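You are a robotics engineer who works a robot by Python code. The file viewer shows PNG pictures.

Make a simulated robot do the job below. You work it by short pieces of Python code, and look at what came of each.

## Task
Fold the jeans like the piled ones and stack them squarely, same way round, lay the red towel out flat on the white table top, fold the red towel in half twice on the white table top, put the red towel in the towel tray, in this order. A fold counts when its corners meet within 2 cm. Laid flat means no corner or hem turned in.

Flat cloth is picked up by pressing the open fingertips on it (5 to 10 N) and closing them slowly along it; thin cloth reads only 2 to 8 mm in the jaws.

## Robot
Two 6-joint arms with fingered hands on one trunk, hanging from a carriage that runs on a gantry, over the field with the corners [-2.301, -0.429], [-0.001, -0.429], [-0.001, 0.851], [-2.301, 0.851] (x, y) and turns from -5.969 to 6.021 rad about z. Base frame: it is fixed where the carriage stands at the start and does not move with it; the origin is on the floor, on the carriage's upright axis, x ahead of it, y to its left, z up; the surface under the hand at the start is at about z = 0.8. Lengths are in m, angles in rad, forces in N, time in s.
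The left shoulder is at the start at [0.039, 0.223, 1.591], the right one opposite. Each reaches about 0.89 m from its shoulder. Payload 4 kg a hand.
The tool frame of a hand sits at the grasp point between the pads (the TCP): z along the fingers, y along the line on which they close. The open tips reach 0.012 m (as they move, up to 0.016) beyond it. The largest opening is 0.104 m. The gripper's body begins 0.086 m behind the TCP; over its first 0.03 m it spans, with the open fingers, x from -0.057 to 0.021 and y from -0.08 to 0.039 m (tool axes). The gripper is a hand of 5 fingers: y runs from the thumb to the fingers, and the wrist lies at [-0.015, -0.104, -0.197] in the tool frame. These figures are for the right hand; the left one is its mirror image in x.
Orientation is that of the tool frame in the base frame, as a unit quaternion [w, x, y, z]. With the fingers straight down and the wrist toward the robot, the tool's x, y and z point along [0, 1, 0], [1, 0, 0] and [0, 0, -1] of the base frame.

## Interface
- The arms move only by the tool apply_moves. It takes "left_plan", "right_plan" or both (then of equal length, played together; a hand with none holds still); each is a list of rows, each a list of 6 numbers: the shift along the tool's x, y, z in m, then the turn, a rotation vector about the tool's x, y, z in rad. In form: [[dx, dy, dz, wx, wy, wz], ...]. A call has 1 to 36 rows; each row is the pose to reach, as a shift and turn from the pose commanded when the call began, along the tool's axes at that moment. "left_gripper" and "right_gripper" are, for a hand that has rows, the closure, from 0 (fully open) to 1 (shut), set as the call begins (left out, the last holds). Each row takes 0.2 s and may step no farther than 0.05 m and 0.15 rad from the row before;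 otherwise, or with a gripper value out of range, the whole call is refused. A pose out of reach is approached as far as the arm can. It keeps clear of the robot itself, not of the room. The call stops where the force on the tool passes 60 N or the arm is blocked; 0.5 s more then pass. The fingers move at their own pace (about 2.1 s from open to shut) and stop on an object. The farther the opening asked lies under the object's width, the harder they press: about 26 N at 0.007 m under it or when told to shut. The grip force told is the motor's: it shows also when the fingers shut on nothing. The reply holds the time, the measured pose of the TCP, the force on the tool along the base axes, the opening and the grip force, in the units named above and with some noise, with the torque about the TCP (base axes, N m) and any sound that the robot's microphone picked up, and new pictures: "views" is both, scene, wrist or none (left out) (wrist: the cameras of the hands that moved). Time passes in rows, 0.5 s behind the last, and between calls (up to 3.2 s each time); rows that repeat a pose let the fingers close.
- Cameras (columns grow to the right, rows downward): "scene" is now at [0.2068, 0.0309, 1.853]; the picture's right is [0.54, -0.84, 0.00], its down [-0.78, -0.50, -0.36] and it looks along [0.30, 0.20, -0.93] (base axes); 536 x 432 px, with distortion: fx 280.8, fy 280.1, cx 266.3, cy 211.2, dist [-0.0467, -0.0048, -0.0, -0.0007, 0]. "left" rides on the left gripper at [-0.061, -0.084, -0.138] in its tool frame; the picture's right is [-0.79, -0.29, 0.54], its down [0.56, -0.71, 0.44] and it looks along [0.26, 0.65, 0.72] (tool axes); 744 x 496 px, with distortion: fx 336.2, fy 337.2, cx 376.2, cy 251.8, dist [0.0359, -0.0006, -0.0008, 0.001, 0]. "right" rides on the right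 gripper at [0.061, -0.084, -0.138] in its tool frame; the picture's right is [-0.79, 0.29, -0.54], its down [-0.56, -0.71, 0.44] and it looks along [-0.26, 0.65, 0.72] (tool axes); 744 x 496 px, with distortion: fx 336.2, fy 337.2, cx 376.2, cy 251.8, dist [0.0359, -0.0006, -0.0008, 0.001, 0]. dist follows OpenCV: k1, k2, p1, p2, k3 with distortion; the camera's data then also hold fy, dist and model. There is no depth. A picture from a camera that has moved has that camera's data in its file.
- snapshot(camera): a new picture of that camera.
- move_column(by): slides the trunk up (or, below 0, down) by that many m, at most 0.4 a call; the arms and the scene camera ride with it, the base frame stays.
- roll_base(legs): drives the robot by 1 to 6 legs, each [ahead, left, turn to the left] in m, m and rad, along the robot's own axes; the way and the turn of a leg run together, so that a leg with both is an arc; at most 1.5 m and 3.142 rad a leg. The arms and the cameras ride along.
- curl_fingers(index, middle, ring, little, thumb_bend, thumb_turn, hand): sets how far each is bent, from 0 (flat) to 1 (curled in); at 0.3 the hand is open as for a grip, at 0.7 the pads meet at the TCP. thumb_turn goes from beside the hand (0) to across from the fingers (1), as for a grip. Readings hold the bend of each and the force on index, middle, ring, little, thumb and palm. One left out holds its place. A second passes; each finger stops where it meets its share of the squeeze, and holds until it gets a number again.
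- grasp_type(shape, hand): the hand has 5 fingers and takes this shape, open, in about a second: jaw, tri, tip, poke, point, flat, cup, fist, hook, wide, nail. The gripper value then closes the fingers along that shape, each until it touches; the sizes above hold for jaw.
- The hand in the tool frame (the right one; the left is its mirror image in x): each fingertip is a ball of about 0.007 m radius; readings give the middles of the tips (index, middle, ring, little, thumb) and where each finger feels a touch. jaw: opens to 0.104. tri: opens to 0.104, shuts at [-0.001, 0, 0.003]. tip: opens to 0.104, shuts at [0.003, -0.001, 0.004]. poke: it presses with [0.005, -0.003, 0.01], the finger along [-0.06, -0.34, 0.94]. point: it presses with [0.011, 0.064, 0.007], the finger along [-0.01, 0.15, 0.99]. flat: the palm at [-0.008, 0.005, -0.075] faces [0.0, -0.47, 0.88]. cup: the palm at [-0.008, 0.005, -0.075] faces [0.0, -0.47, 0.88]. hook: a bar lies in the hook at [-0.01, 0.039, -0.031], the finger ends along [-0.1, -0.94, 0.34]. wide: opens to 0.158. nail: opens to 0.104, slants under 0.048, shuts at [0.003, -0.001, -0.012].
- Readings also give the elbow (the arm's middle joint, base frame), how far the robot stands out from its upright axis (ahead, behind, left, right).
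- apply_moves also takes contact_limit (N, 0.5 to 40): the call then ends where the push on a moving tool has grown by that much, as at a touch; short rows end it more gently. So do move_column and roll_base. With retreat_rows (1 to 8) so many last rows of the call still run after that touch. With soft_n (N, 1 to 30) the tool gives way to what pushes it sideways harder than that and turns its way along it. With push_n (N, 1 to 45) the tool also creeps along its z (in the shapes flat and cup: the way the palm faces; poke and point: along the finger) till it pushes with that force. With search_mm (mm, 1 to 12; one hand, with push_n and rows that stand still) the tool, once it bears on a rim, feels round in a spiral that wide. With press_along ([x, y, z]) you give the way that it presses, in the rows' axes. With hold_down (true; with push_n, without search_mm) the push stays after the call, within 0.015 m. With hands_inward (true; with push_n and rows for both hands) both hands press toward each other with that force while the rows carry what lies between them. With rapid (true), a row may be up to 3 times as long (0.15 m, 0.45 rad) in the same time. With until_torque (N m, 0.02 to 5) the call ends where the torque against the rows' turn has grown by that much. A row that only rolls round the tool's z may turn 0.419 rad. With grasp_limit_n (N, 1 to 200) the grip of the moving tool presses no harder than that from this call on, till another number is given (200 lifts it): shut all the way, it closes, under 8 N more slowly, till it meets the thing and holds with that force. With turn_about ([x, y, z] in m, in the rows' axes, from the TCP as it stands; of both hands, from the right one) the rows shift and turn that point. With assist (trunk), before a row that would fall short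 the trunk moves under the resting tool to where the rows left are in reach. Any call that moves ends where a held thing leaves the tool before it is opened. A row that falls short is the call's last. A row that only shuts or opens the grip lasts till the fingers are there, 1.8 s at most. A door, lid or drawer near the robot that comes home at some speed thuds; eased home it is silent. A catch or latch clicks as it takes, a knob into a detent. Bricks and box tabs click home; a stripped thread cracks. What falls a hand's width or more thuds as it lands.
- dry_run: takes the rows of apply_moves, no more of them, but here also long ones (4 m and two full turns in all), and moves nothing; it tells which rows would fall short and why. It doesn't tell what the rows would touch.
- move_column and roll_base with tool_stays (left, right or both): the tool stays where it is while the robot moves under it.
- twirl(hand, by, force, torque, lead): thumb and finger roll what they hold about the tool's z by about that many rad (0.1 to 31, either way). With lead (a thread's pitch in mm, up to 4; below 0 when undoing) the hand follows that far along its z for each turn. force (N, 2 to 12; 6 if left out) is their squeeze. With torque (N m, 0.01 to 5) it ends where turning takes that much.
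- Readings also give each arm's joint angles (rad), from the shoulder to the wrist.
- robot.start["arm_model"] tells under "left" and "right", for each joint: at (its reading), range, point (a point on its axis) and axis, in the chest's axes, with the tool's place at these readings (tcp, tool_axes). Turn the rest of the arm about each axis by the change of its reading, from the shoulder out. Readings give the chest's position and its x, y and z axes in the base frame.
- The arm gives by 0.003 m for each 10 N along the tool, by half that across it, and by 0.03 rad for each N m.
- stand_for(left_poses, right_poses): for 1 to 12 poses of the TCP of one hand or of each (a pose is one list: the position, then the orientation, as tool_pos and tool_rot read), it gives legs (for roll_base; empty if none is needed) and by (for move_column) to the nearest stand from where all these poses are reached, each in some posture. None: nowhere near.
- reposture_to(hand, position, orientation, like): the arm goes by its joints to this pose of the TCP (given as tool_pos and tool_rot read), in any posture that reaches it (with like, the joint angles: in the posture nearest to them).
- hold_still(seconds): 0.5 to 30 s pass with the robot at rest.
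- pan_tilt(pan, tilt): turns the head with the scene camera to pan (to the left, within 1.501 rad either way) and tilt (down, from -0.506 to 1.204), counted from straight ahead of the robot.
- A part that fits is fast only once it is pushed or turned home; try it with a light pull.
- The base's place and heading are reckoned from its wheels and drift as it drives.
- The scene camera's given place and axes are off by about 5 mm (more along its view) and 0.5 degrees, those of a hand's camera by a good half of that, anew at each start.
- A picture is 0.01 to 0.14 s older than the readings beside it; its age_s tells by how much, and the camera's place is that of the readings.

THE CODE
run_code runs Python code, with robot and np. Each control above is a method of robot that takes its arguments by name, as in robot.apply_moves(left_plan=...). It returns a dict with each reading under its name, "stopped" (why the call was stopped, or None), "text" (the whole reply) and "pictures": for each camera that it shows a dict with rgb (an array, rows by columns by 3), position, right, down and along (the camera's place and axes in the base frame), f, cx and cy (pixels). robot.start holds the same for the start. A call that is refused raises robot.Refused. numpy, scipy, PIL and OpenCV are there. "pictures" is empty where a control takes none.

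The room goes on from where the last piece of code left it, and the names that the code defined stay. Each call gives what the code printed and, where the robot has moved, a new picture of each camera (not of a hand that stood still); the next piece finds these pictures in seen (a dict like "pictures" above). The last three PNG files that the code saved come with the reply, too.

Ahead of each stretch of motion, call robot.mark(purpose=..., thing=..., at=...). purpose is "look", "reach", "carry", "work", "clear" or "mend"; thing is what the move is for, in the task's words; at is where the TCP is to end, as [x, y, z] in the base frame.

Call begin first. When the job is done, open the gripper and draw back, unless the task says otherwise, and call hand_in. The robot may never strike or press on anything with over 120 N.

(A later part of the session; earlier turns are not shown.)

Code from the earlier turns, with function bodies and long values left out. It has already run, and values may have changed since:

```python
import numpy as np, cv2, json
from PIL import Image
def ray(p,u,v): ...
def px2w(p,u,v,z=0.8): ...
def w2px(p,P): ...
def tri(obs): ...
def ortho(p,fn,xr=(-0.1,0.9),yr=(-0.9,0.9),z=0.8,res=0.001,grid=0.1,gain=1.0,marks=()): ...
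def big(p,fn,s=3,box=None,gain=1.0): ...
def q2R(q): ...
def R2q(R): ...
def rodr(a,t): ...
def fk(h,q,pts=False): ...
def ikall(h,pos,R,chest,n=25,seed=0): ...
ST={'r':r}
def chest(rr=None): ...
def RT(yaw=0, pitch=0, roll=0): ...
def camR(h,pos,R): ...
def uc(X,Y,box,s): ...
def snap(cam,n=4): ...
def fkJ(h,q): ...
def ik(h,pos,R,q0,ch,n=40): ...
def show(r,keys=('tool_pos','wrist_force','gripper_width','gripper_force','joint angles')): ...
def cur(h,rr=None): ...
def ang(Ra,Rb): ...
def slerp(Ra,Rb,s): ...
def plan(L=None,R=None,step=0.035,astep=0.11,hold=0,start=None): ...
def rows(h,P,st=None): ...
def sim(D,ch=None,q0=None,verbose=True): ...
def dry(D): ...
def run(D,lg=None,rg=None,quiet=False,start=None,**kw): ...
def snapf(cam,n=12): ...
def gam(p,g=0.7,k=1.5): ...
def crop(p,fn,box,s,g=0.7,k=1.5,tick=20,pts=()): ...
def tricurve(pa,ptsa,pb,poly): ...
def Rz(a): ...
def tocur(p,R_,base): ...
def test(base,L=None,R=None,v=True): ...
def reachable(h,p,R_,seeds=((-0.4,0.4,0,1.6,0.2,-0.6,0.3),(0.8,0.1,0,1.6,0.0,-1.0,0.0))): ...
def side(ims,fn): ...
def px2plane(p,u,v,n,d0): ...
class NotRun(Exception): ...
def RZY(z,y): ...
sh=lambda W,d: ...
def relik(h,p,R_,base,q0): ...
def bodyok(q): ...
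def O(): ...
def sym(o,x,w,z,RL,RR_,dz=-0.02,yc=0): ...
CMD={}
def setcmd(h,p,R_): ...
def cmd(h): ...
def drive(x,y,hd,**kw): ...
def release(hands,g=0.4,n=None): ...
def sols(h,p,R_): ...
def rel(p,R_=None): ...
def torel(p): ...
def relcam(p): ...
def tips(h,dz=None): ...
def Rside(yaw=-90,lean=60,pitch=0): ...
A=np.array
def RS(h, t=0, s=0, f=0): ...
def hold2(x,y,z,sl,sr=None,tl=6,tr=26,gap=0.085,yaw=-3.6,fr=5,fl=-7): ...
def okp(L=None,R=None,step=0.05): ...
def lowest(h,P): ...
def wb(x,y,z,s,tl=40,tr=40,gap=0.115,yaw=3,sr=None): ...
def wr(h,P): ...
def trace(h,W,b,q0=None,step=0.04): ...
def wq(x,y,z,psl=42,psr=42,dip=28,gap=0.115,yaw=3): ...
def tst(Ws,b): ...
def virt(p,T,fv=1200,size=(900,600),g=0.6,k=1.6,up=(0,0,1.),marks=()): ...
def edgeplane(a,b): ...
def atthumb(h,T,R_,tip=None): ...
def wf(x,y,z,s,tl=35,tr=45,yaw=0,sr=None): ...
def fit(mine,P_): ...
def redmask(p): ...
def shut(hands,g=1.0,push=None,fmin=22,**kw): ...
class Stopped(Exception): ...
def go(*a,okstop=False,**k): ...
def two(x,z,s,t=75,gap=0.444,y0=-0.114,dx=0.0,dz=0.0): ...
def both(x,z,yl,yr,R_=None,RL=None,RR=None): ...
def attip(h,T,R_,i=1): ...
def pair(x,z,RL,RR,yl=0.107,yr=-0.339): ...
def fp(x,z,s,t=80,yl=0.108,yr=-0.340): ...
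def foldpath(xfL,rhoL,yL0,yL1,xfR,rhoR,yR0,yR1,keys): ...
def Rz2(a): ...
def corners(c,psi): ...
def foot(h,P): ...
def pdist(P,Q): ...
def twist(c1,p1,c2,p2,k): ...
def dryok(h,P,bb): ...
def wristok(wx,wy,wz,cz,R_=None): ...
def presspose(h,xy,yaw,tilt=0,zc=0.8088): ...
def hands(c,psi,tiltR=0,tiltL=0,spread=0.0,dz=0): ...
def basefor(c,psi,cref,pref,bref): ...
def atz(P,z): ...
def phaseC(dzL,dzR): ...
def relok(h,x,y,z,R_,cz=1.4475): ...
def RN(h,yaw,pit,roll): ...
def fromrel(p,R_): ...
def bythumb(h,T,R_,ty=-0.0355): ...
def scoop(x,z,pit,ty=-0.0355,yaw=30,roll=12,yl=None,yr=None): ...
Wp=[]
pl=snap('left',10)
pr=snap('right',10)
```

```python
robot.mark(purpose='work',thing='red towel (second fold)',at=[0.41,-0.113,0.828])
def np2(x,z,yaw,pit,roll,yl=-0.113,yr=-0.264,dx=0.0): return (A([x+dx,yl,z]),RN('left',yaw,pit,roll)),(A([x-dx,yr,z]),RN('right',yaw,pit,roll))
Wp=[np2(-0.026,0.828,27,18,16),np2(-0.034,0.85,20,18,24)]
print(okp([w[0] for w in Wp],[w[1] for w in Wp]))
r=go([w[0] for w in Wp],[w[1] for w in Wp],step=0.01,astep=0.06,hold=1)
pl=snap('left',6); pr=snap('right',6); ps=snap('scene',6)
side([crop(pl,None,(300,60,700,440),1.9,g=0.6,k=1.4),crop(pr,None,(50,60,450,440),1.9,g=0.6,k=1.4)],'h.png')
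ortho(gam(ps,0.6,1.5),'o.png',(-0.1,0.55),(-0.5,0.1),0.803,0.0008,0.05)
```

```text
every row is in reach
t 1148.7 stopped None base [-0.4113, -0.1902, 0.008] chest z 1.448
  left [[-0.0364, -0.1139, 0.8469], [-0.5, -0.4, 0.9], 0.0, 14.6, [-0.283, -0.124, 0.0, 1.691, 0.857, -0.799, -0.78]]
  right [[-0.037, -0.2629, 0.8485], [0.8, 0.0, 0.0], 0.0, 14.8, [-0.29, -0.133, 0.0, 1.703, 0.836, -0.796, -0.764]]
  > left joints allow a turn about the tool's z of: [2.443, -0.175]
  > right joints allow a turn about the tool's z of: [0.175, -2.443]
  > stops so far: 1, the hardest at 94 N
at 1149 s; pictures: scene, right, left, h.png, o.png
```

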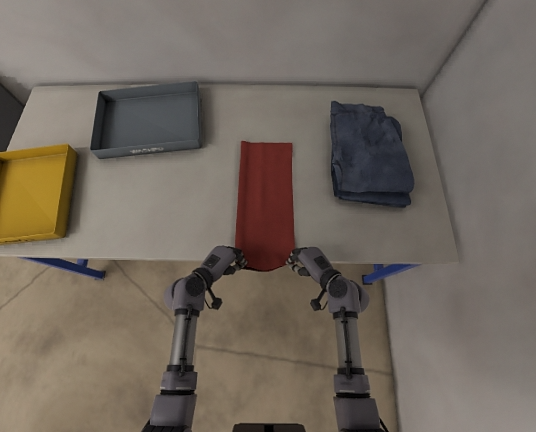

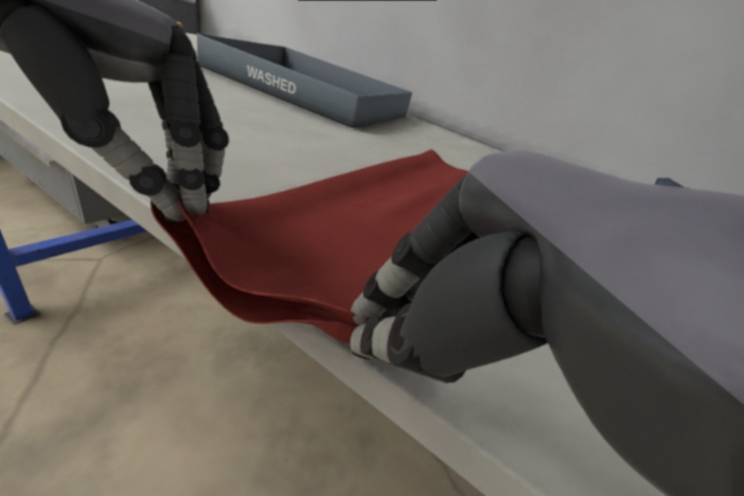

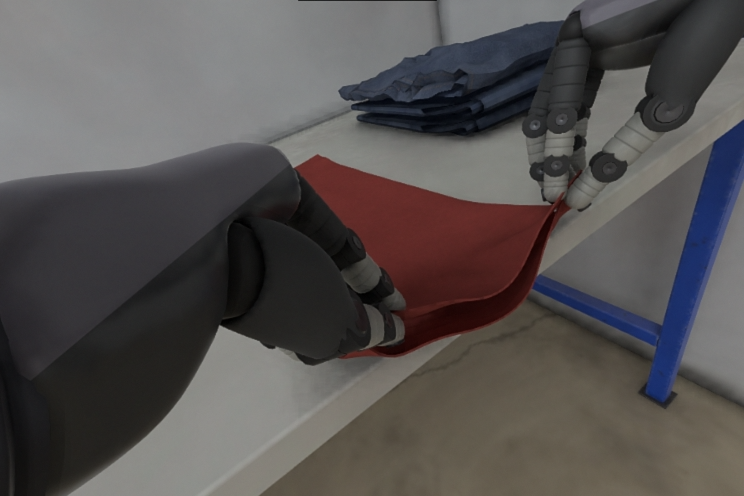

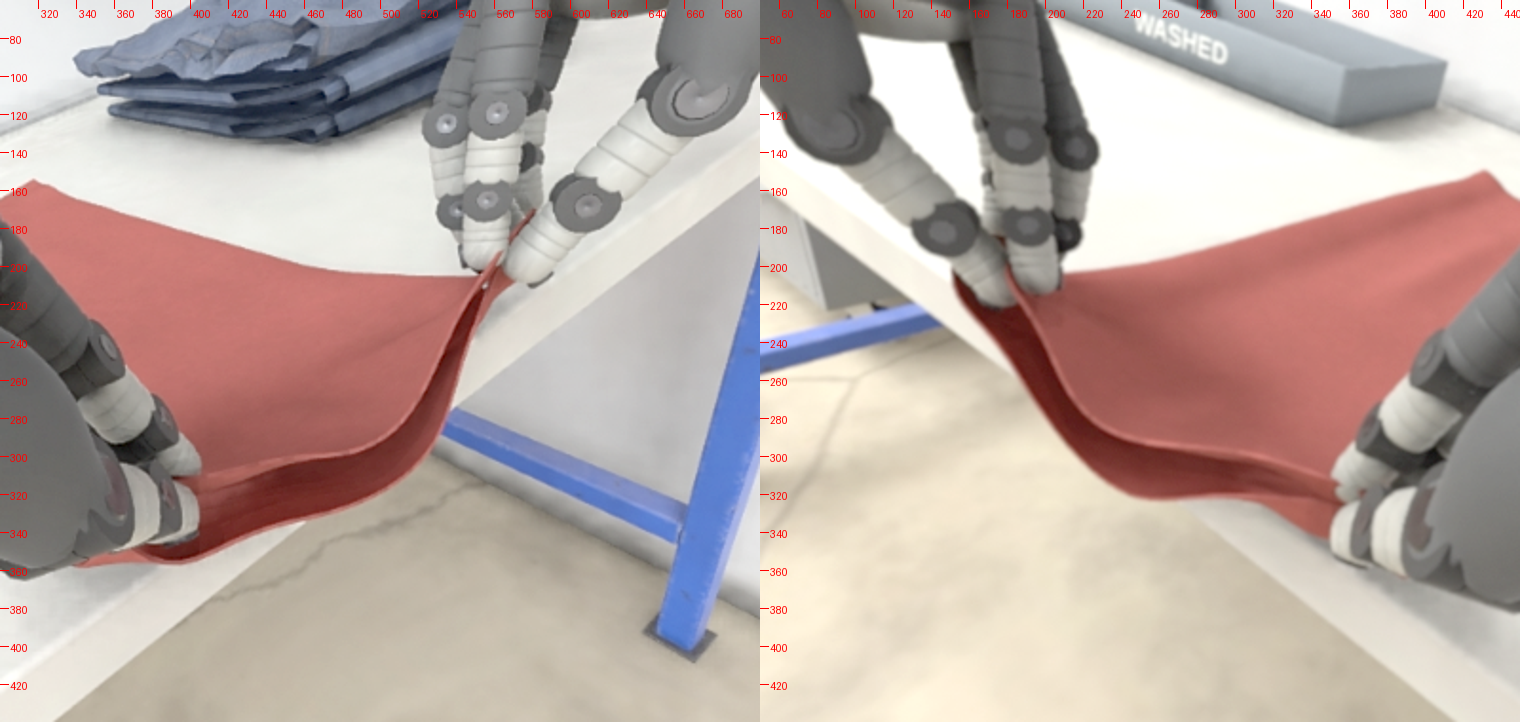

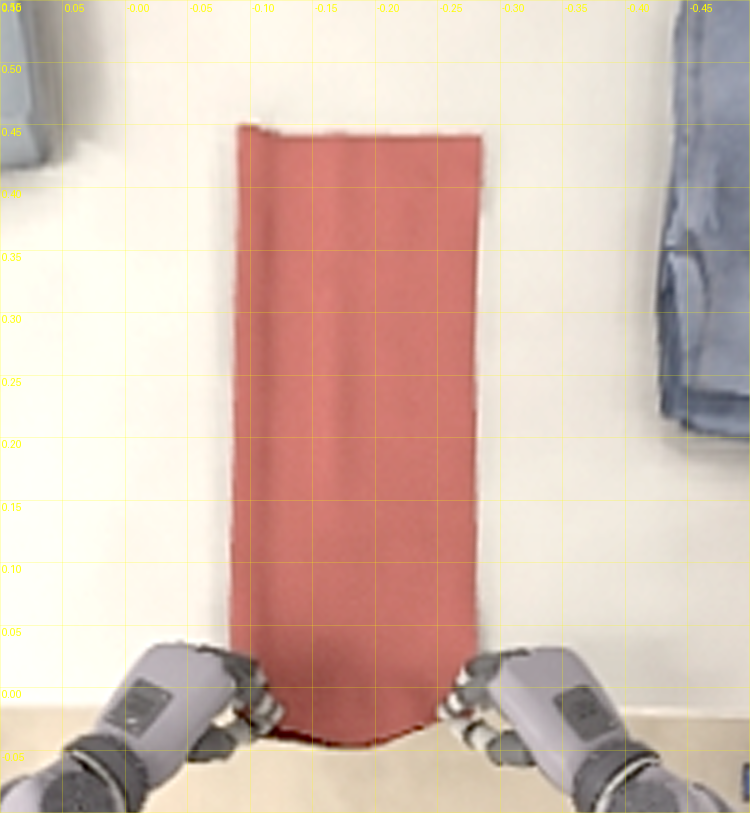

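```python
pl=snap('left',10); pr=snap('right',10)
side([crop(pl,None,(520,150,610,250),8,g=0.55,k=1.5,tick=10),crop(pr,None,(300,275,400,375),8,g=0.55,k=1.5,tick=10)],'a.png')
print('top hem low',tri([(pl,497,293),(pr,235,289)]),'bottom',tri([(pl,505,318),(pr,245,321)]))
print(np.round(tips('left'),3)); print(np.round(tips('right'),3))
print('far corners',tri([(pl,317,155),(ps,293,143.5)]),tri([(pr,432,150),(ps,242,141.5)]))
```

```text
top hem low (array([-0.051, -0.182,  0.826]), [0.001021499122265162, 0.0010214991222650767]) bottom (array([-0.049, -0.188,  0.801]), [0.0003411956567638881, 0.0003411956567638692])
[[-0.036 -0.122  0.847]
 [-0.03  -0.109  0.839]
 [-0.024 -0.093  0.836]
 [-0.018 -0.073  0.84 ]
 [-0.042 -0.112  0.84 ]]
[[-0.035 -0.254  0.848]
 [-0.029 -0.268  0.841]
 [-0.026 -0.284  0.838]
 [-0.019 -0.303  0.842]
 [-0.043 -0.264  0.842]]
far corners (array([ 0.434, -0.285,  0.811]), [0.005232683138734541, 0.00523268313873467]) (array([ 0.432, -0.095,  0.821]), [0.002127362252402184, 0.00212736225240225])
at 1149 s; pictures: a.png
```

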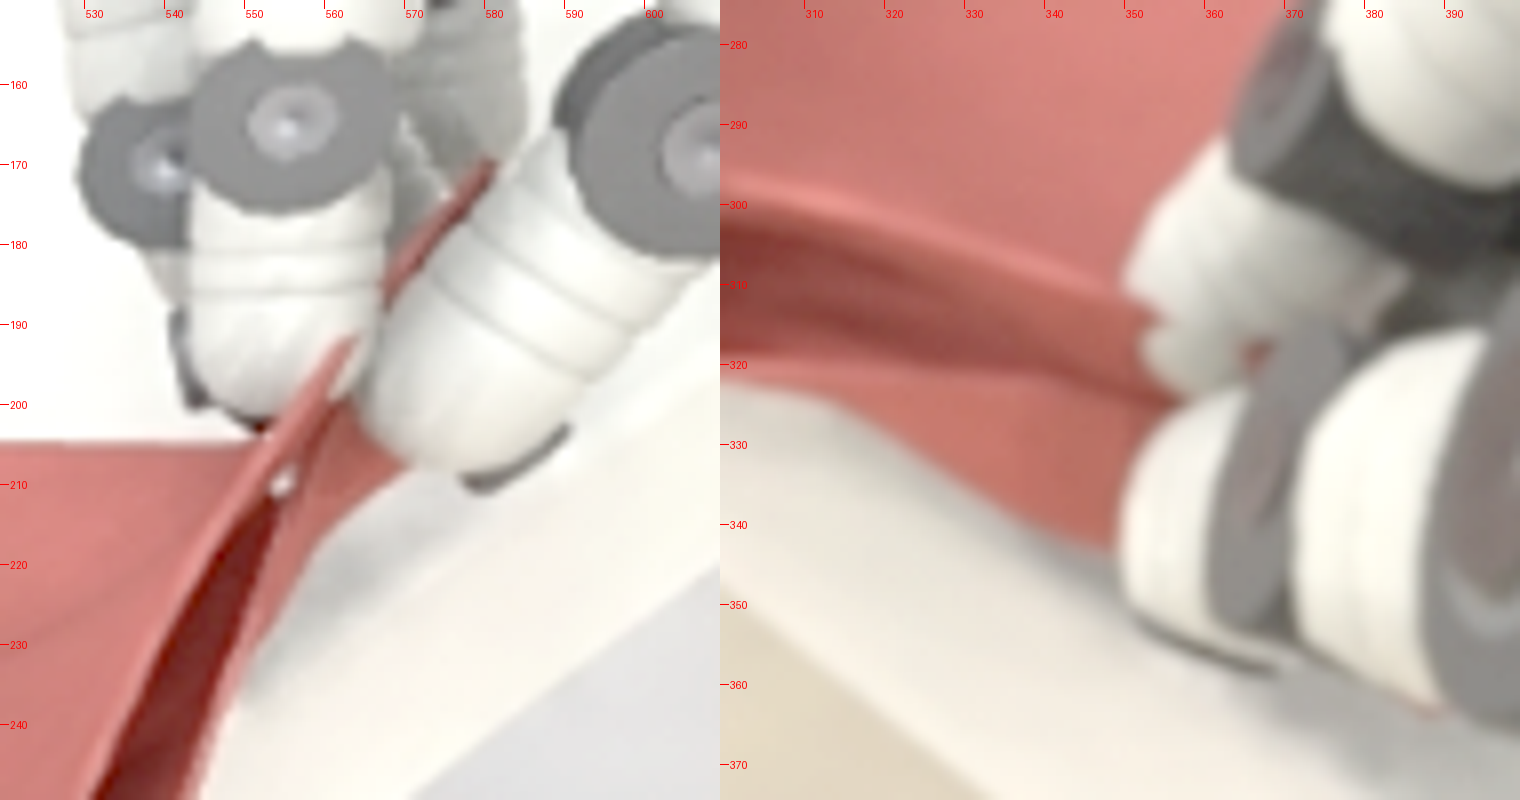

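```python
XF,RHO=0.189,0.235
def f2(keys,xf=None,rho=None):
    xf=XF if xf is None else xf; rho=RHO if rho is None else rho
    L=[];R=[]
    for u,dh,yaw,pit,roll in keys:
        k=(u+1)/2; yc=-0.1885-0.003*k
        w=np2(xf+u*rho,0.803+rho*(1-abs(u))+dh,yaw,pit,roll,yl=yc+0.079,yr=yc-0.079); L.append(w[0]); R.append(w[1])
    return L,R
K1=[(-0.8,0.036,18,17,28),(-0.55,0.032,16,15,32),(-0.28,0.024,15,13,35),(0,0.010,15,10,36),(0.28,0.018,15,8,36)]
K2=[(0.5,0.018,12,2,34),(0.72,0.020,8,-8,31),(0.88,0.022,4,-16,29),(0.975,0.022,0,-22,28)]
L,R=f2(K1); print([np.round(a[0],3).tolist() for a in L]); print(okp(L,R))
L2,R2=f2(K1[-1:]+K2)
for bx in (-0.16,-0.14,-0.12):
    bb=(bx,-0.19,0.0,1.448); print(bx,[(int(dryok('left',a,bb)),int(dryok('right',c,bb))) for a,c in zip(L2,R2)])
print(lowest('right',R2[-1]), wr('right',R2[-1]), wr('right',R2[-2]), wr('right',R2[-3]))
```

```text
[[0.001, -0.11, 0.886], [0.06, -0.11, 0.941], [0.123, -0.111, 0.996], [0.189, -0.111, 1.048], [0.255, -0.111, 0.99]]
every row is in reach
-0.16 [(1, 1), (1, 1), (1, 1), (1, 1), (1, 1)]
-0.14 [(1, 1), (1, 1), (1, 1), (1, 1), (1, 1)]
-0.12 [(1, 1), (1, 1), (1, 1), (1, 1), (1, 1)]
[0.819 0.812 0.808 0.809 0.829 0.816 0.816 0.846 0.874] [ 0.384 -0.376  1.025] [ 0.349 -0.382  1.041] [ 0.294 -0.394  1.063]
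at 1149 s; pictures: scene
```

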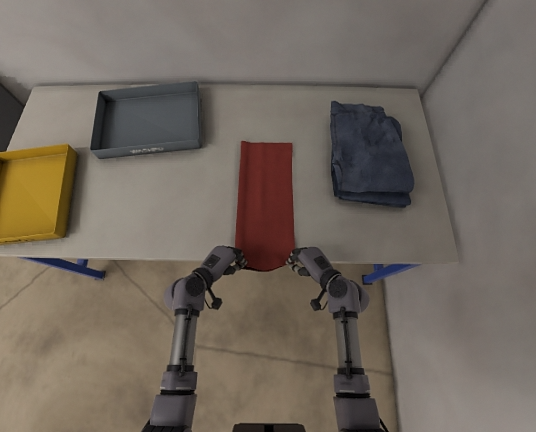

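```python
L,R=f2(K1)
r=go(L[:4],R[:4],step=0.02,astep=0.06)
pl=snap('left',6); pr=snap('right',6); ps=snap('scene',6)
side([Image.fromarray(gam(pl,0.6,1.4)['rgb']),Image.fromarray(gam(pr,0.6,1.4)['rgb'])],'h.png')
ortho(gam(ps,0.6,1.5),'o.png',(-0.1,0.55),(-0.5,0.1),0.803,0.0008,0.05)
```

```text
t 1152.3 stopped None base [-0.4114, -0.1902, 0.008] chest z 1.448
  left [[0.1882, -0.113, 1.042], [-0.3, 0.3, 0.2], 0.0, 14.7, [0.379, -0.094, 0.0, 1.525, 0.653, -1.216, -0.099]]
  right [[0.1898, -0.2695, 1.0457], [-0.7, 0.4, 0.0], 0.0, 14.7, [0.374, -0.08, 0.0, 1.539, 0.667, -1.216, -0.094]]
  > left joints allow a turn about the tool's z of: [1.222, -0.349]
  > right joints allow a turn about the tool's z of: [0.349, -1.222]
  > stops so far: 1, the hardest at 94 N
at 1153 s; pictures: scene, right, left, h.png, o.png
```

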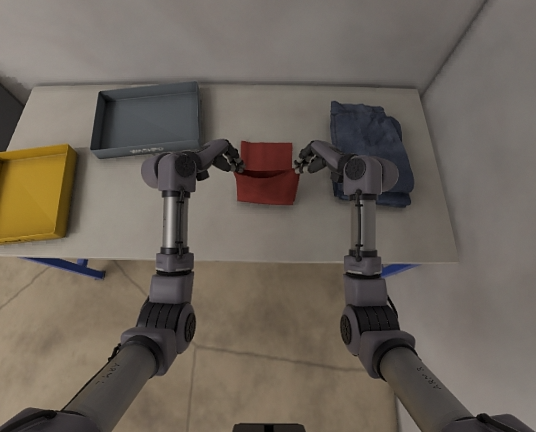

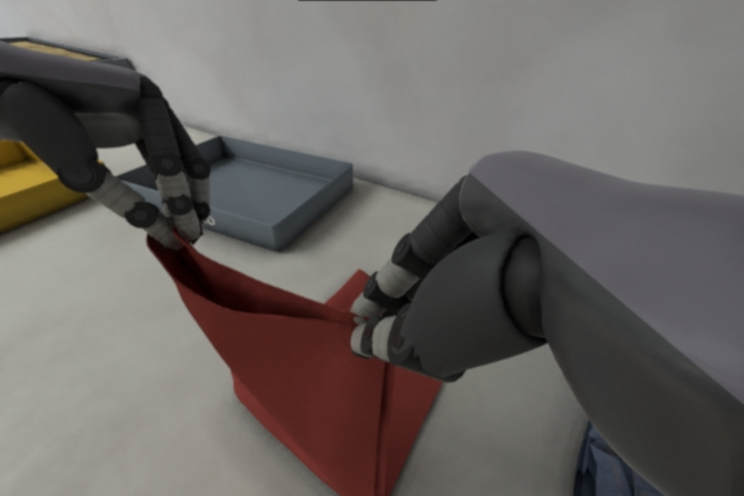

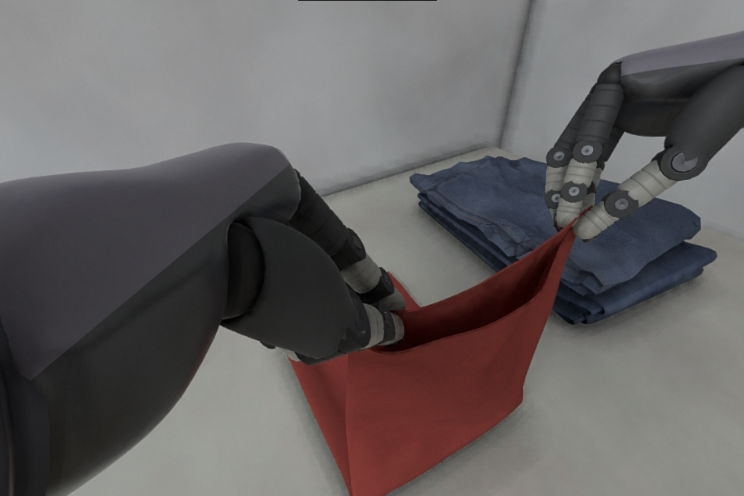

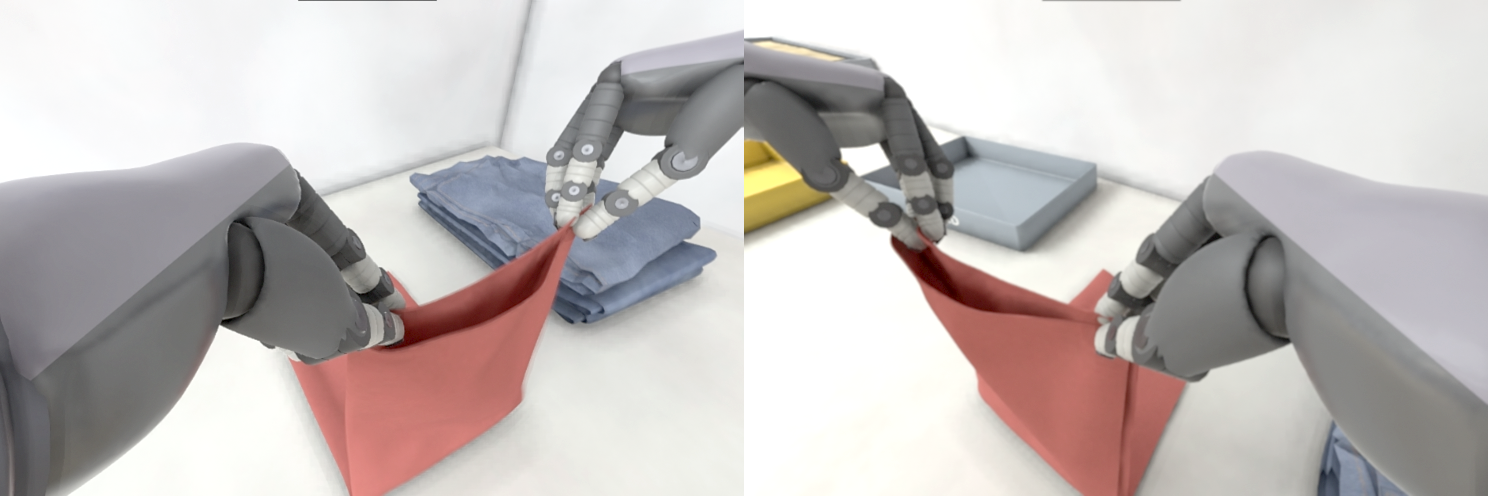

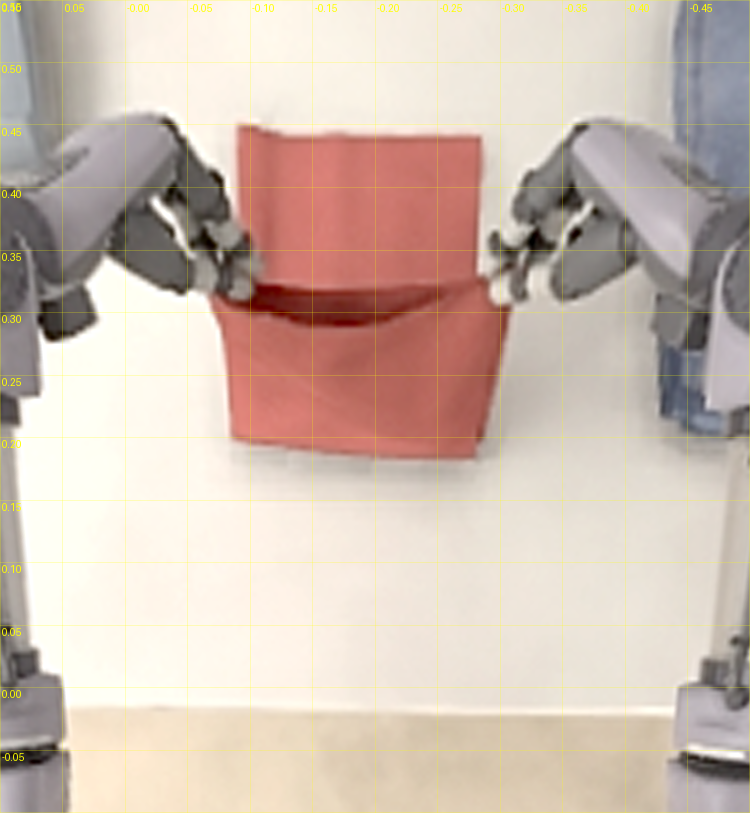

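```python
def f2(keys,xf=None,rho=None,hg=0.081):
    xf=XF if xf is None else xf; rho=RHO if rho is None else rho
    L=[];R=[]
    for u,dh,yaw,pit,roll in keys:
        k=(u+1)/2; yc=-0.1885-0.002*k
        w=np2(xf+u*rho,0.803+rho*(1-abs(u))+dh,yaw,pit,roll,yl=yc+hg,yr=yc-hg); L.append(w[0]); R.append(w[1])
    return L,R
L,R=f2(K1[-1:])
r=go(L,R,step=0.02,astep=0.06)
r=drive(-0.135,-0.19,0.004,tool_stays='both'); CMD.clear(); show(r)
pl=snap('left',6); pr=snap('right',6); ps=snap('scene',6)
side([Image.fromarray(gam(pl,0.7,1.3)['rgb']),Image.fromarray(gam(pr,0.7,1.3)['rgb'])],'h.png')
ortho(gam(ps,0.6,1.5),'o.png',(-0.1,0.55),(-0.5,0.1),0.803,0.0008,0.05)
```

```text
t 1154.7 stopped None base [-0.4113, -0.1902, 0.008] chest z 1.448
  left [[0.2532, -0.1115, 0.9847], [0.2, -1.5, 0.1], 0.0, 14.9, [0.635, -0.059, 0.0, 0.956, 0.77, -0.998, -0.295]]
  right [[0.2525, -0.271, 0.9858], [-0.6, 1.3, -0.5], 0.0, 14.6, [0.627, -0.049, 0.0, 0.977, 0.782, -1.004, -0.295]]
  > left joints allow a turn about the tool's z of: [0.349, -1.571]
  > right joints allow a turn about the tool's z of: [1.571, -0.349]
  > stops so far: 1, the hardest at 94 N
t 1161.0 stopped None base [-0.1386, -0.1888, 0.002] chest z 1.4482
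  left [[0.253, -0.1118, 0.9843], [-0.3, -0.7, 0.0], 0.0, 14.6, [-0.236, -0.145, 0.0, 2.08, 0.637, -1.246, -0.182]]
  right [[0.2523, -0.27, 0.9875], [-0.1, 1.1, -0.1], 0.0, 15.1, [-0.237, -0.15, 0.0, 2.086, 0.634, -1.248, -0.176]]
  > stops so far: 1, the hardest at 94 N
at 1161 s; pictures: scene, right, left, h.png, o.png
```

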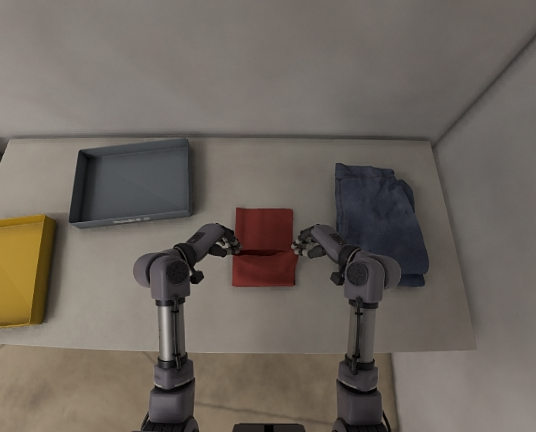

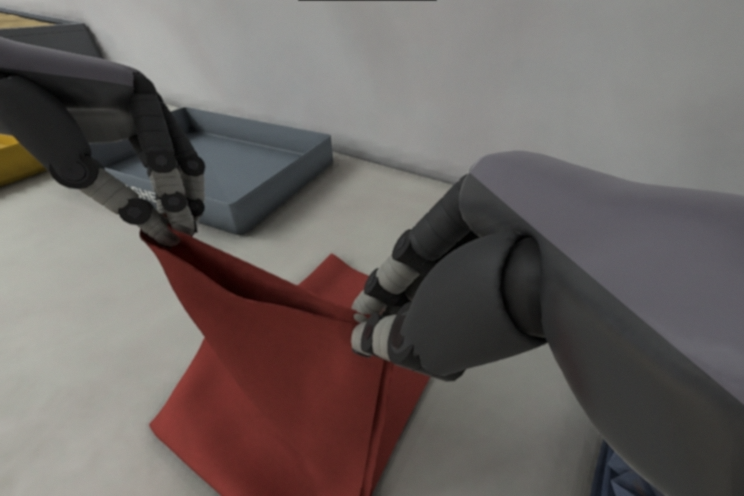

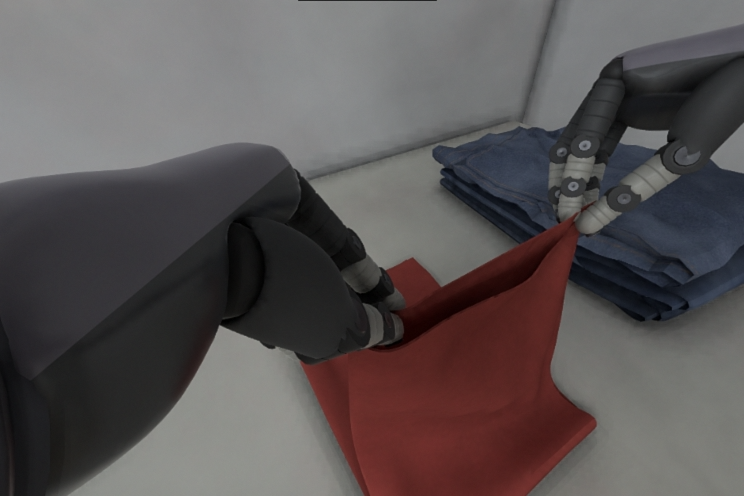

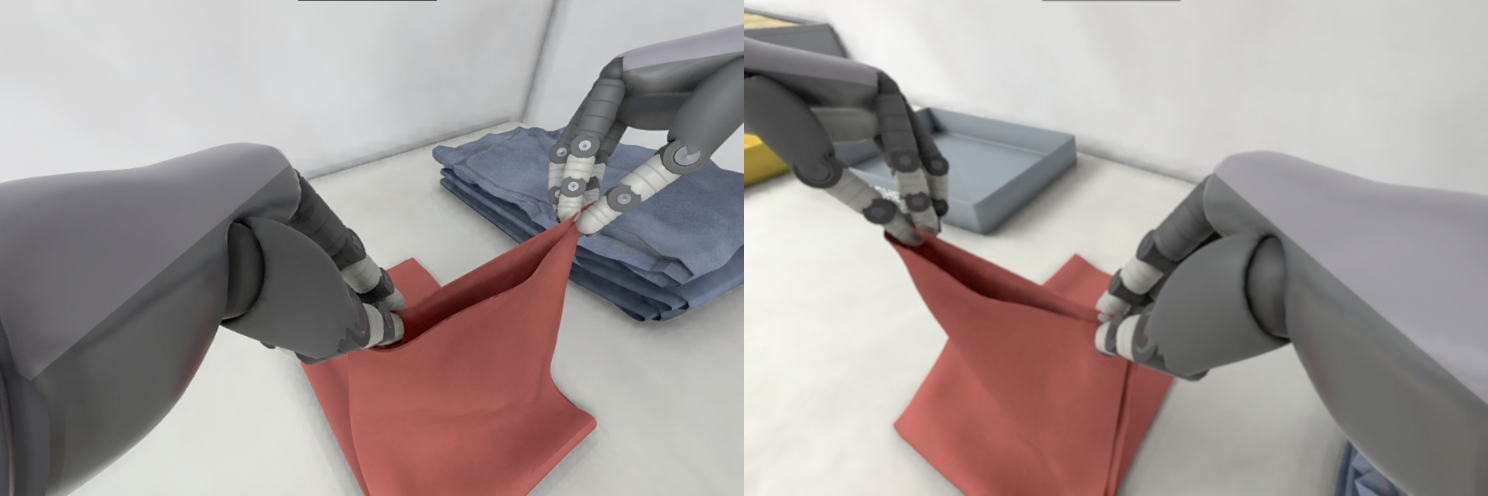

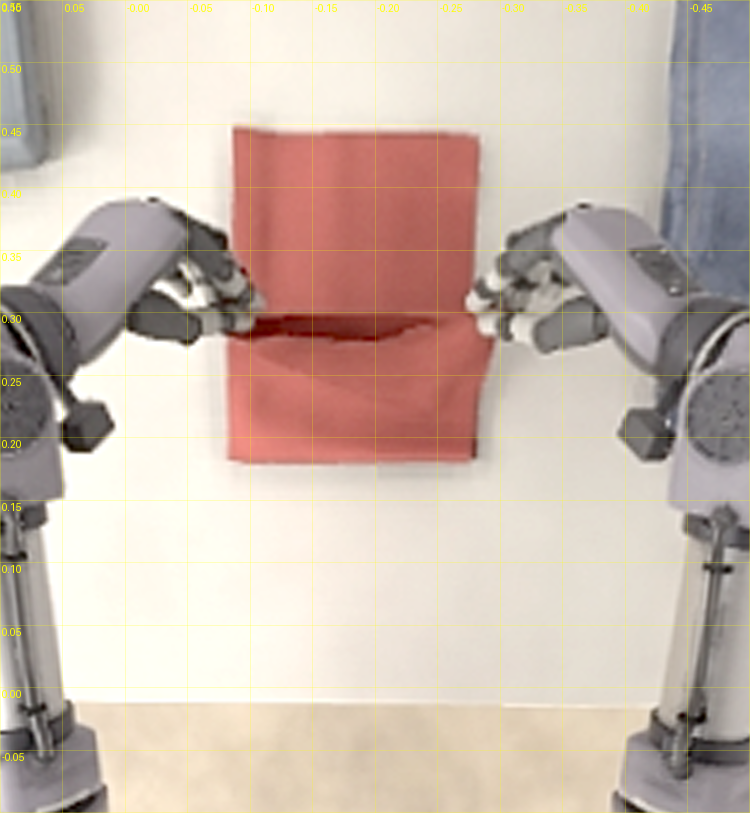

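```python
pl=snap('left',10); pr=snap('right',10); ps=snap('scene',10)
side([crop(pl,None,(480,330,640,490),4.5,g=0.6,k=1.4),crop(pr,None,(120,310,280,470),4.5,g=0.6,k=1.4)],'a.png')
crop(ps,'b.png',(220,198,310,296),9,g=0.7,k=1.4,tick=10)
print('spine L',tri([(pr,150,427),(ps,233,285.5)]),'spine R',tri([(pl,597,424),(ps,295,285.5)]))
print('far L',tri([(pr,333,254),(ps,236,208)]),'far R',tri([(pl,413,258),(ps,293.5,210)]))
for z in (0.803,0.81,0.82,0.83): print(z,px2w(pr,150,427,z),px2w(pl,597,424,z))
```

```text
spine L (array([ 0.178, -0.087,  0.805]), [0.003775949178230948, 0.0037759491782309597]) spine R (array([ 0.177, -0.28 ,  0.817]), [0.0021823440785205686, 0.002182344078520558])
far L (array([ 0.441, -0.088,  0.814]), [1.1356995680274035e-05, 1.1356995680203687e-05]) far R (array([ 0.437, -0.285,  0.81 ]), [0.0023041811442142783, 0.0023041811442143065])
0.803 [ 0.174 -0.086  0.803] [ 0.176 -0.29   0.803]
0.81 [ 0.174 -0.092  0.81 ] [ 0.175 -0.285  0.81 ]
0.82 [ 0.174 -0.099  0.82 ] [ 0.175 -0.277  0.82 ]
0.83 [ 0.173 -0.107  0.83 ] [ 0.175 -0.27   0.83 ]
at 1161 s; pictures: a.png, b.png
```

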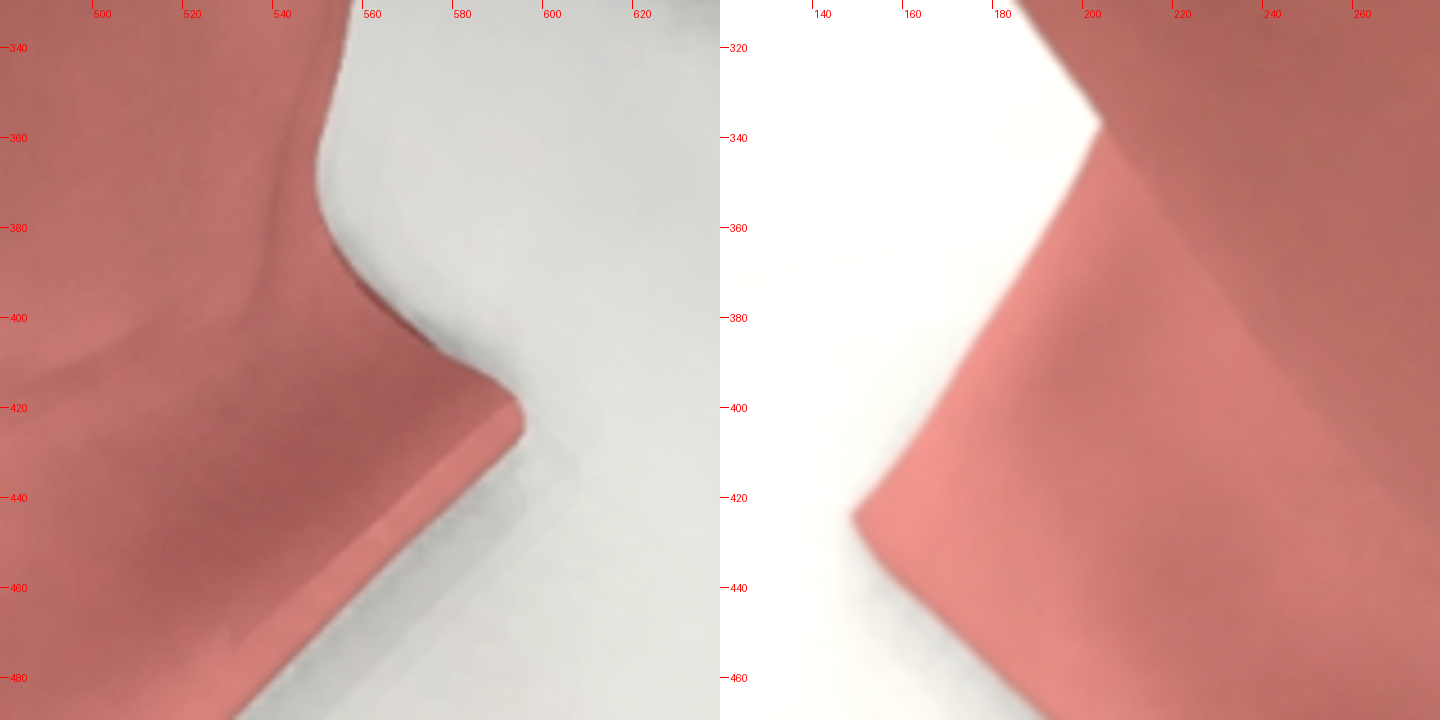

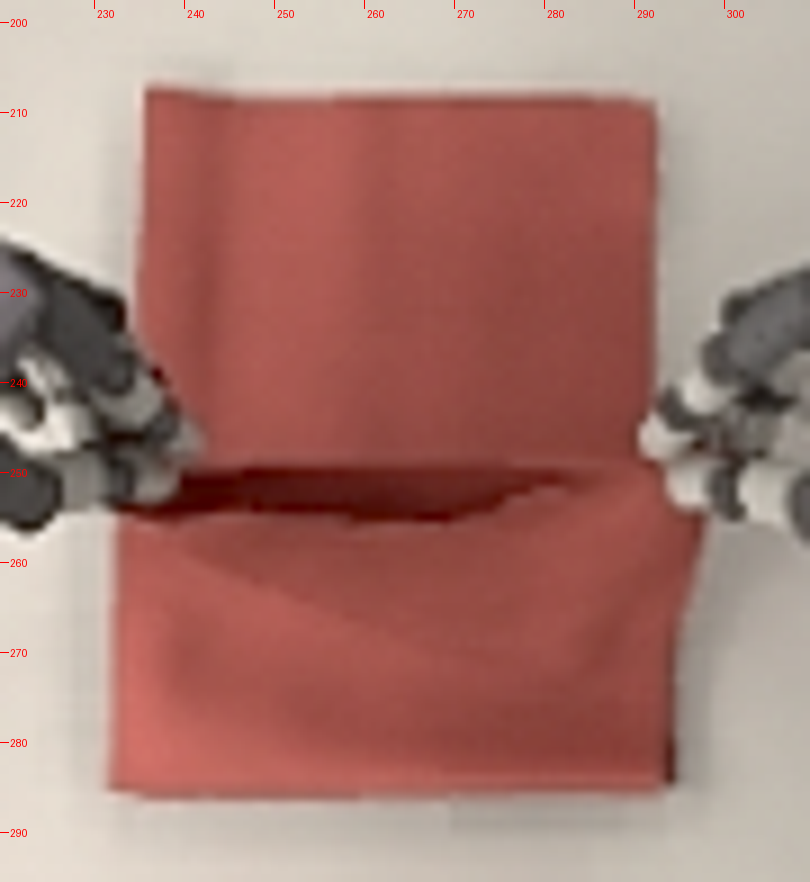

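```python
def q2(x,z,yaw,pit,roll,yc=-0.1875,hg=0.080,dx=0.0): return np2(x,z,yaw,pit,roll,yl=yc+hg,yr=yc-hg,dx=dx)
Wp=[q2(0.30,0.935,12,2,34,yc=-0.189),q2(0.345,0.882,9,-6,32),q2(0.362,0.875,7,-10,31),q2(0.378,0.872,6,-12,30)]
print(okp([w[0] for w in Wp],[w[1] for w in Wp]))
r=go([w[0] for w in Wp[:2]],[w[1] for w in Wp[:2]],step=0.02,astep=0.06)
r=go([w[0] for w in Wp[2:]],[w[1] for w in Wp[2:]],step=0.006,astep=0.06,hold=1)
pl=snap('left',6); pr=snap('right',6); ps=snap('scene',8)
side([Image.fromarray(gam(pl,0.7,1.3)['rgb']),Image.fromarray(gam(pr,0.7,1.3)['rgb'])],'h.png')
ortho(gam(ps,0.6,1.5),'o.png',(0.1,0.55),(-0.42,0.05),0.806,0.0005,0.025)
```

```text
every row is in reach
t 1163.3 stopped None base [-0.1386, -0.1888, 0.002] chest z 1.4482
  left [[0.3452, -0.1078, 0.8828], [-1.7, -0.6, 0.4], 0.0, 15.3, [0.094, -0.155, 0.0, 1.487, 0.433, -1.1, -0.068]]
  right [[0.3446, -0.2679, 0.8794], [-1.3, 1.8, 0.3], 0.0, 15.0, [0.103, -0.169, 0.0, 1.468, 0.422, -1.094, -0.073]]
  > left joints allow a turn about the tool's z of: [1.396, 0.0]
  > right joints allow a turn about the tool's z of: [0.0, -1.396]
  > stops so far: 1, the hardest at 94 N
t 1165.2 stopped None base [-0.1386, -0.1888, 0.002] chest z 1.4482
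  left [[0.3772, -0.107, 0.8734], [0.6, -2.0, -0.3], 0.0, 15.0, [0.236, -0.166, 0.0, 1.292, 0.335, -1.105, 0.037]]
  right [[0.3777, -0.2673, 0.871], [-0.1, 1.2, 0.6], 0.0, 15.4, [0.243, -0.178, 0.0, 1.276, 0.328, -1.096, 0.037]]
  > left joints allow a turn about the tool's z of: [1.047, 0.0]
  > right joints allow a turn about the tool's z of: [0.0, -1.047]
  > stops so far: 1, the hardest at 94 N
at 1165 s; pictures: scene, right, left, h.png, o.png
```

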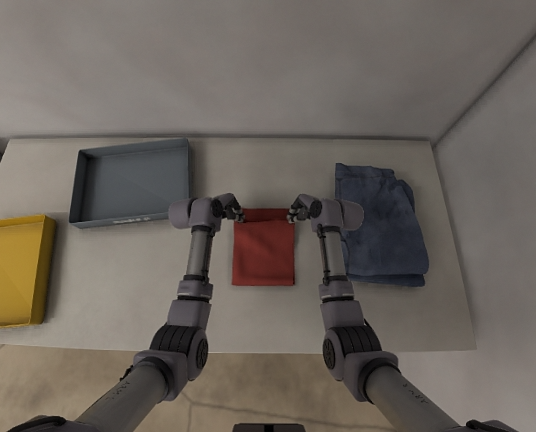

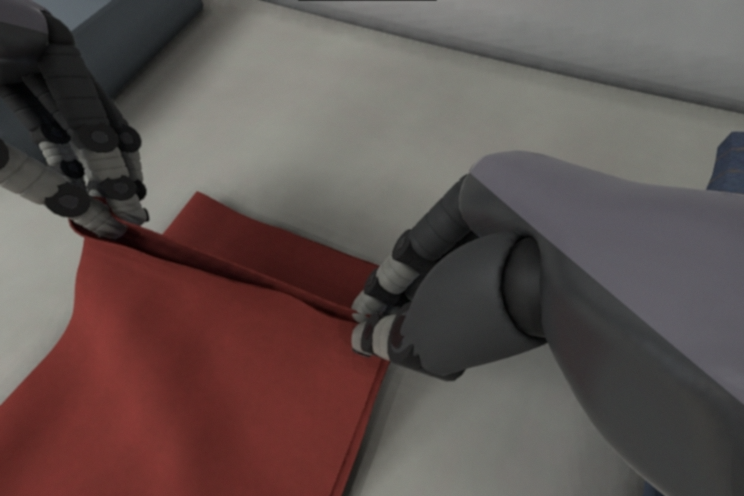

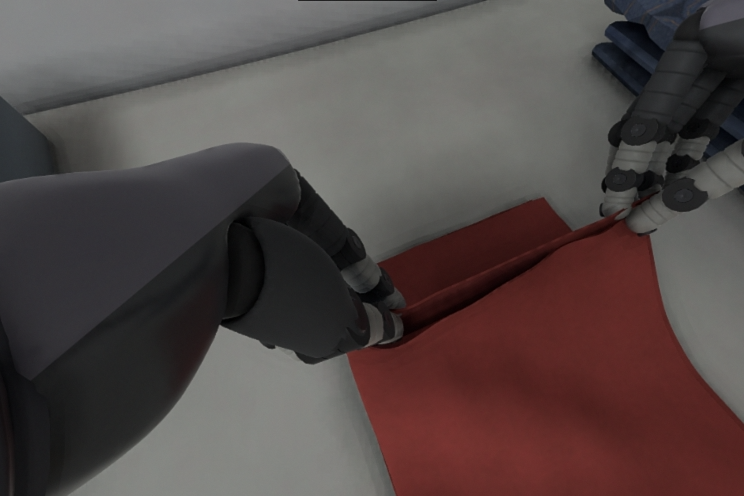

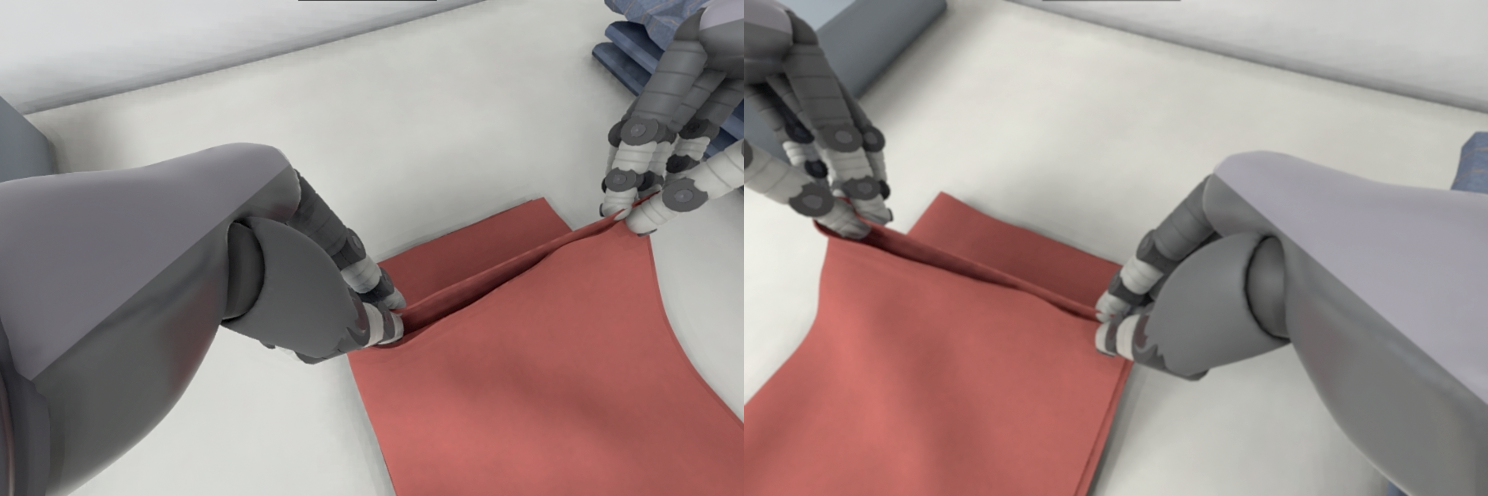

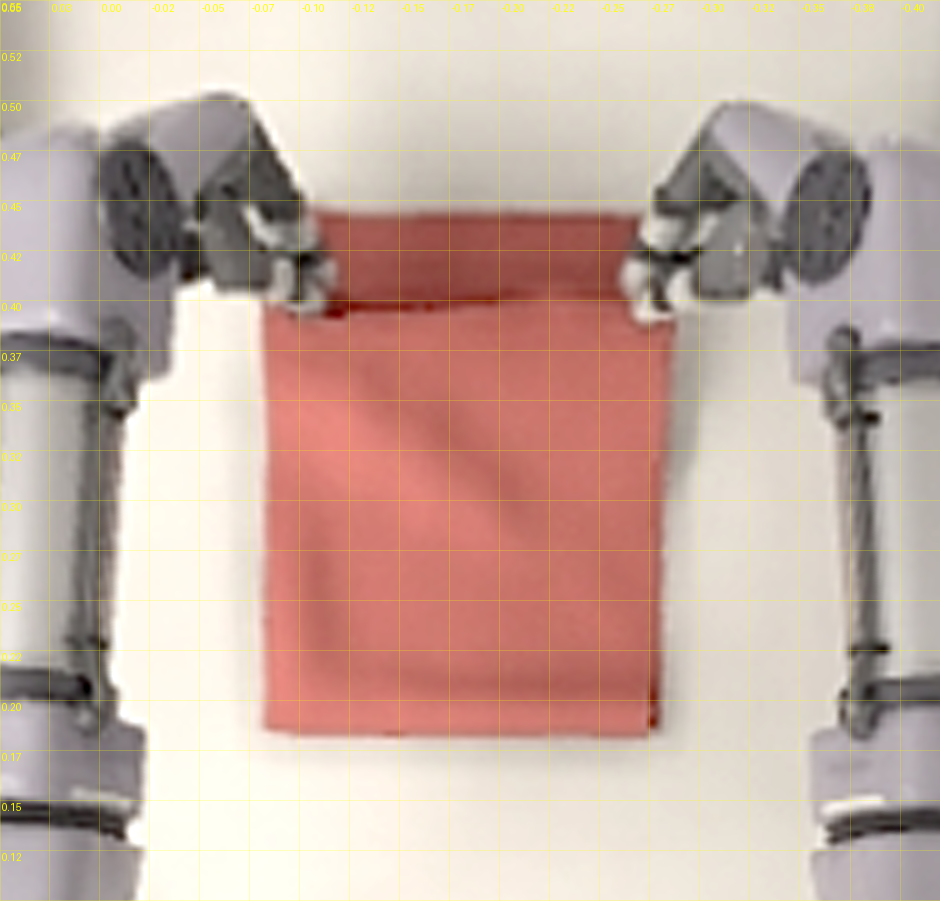

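```python
Wp=[q2(0.392,0.869,5,-14,30),q2(0.404,0.864,4,-16,29)]
r=go([w[0] for w in Wp],[w[1] for w in Wp],step=0.004,astep=0.06,hold=1)
pl=snap('left',6); pr=snap('right',6); ps=snap('scene',8)
side([Image.fromarray(gam(pl,0.7,1.3)['rgb']),Image.fromarray(gam(pr,0.7,1.3)['rgb'])],'h.png')
ortho(gam(ps,0.6,1.5),'o.png',(0.1,0.55),(-0.42,0.05),0.806,0.0005,0.025)
```

```text
t 1167.0 stopped None base [-0.1386, -0.1888, 0.002] chest z 1.4482
  left [[0.4037, -0.1068, 0.8637], [-0.2, -2.5, -0.6], 0.0, 15.8, [0.36, -0.161, 0.0, 1.101, 0.302, -1.079, 0.099]]
  right [[0.4059, -0.2681, 0.8634], [0.5, 2.2, -0.5], 0.0, 15.2, [0.368, -0.176, 0.0, 1.079, 0.288, -1.065, 0.101]]
  > left joints allow a turn about the tool's z of: [0.873, -0.175]
  > right joints allow a turn about the tool's z of: [0.175, -0.873]
  > stops so far: 1, the hardest at 94 N
at 1167 s; pictures: scene, right, left, h.png, o.png
```

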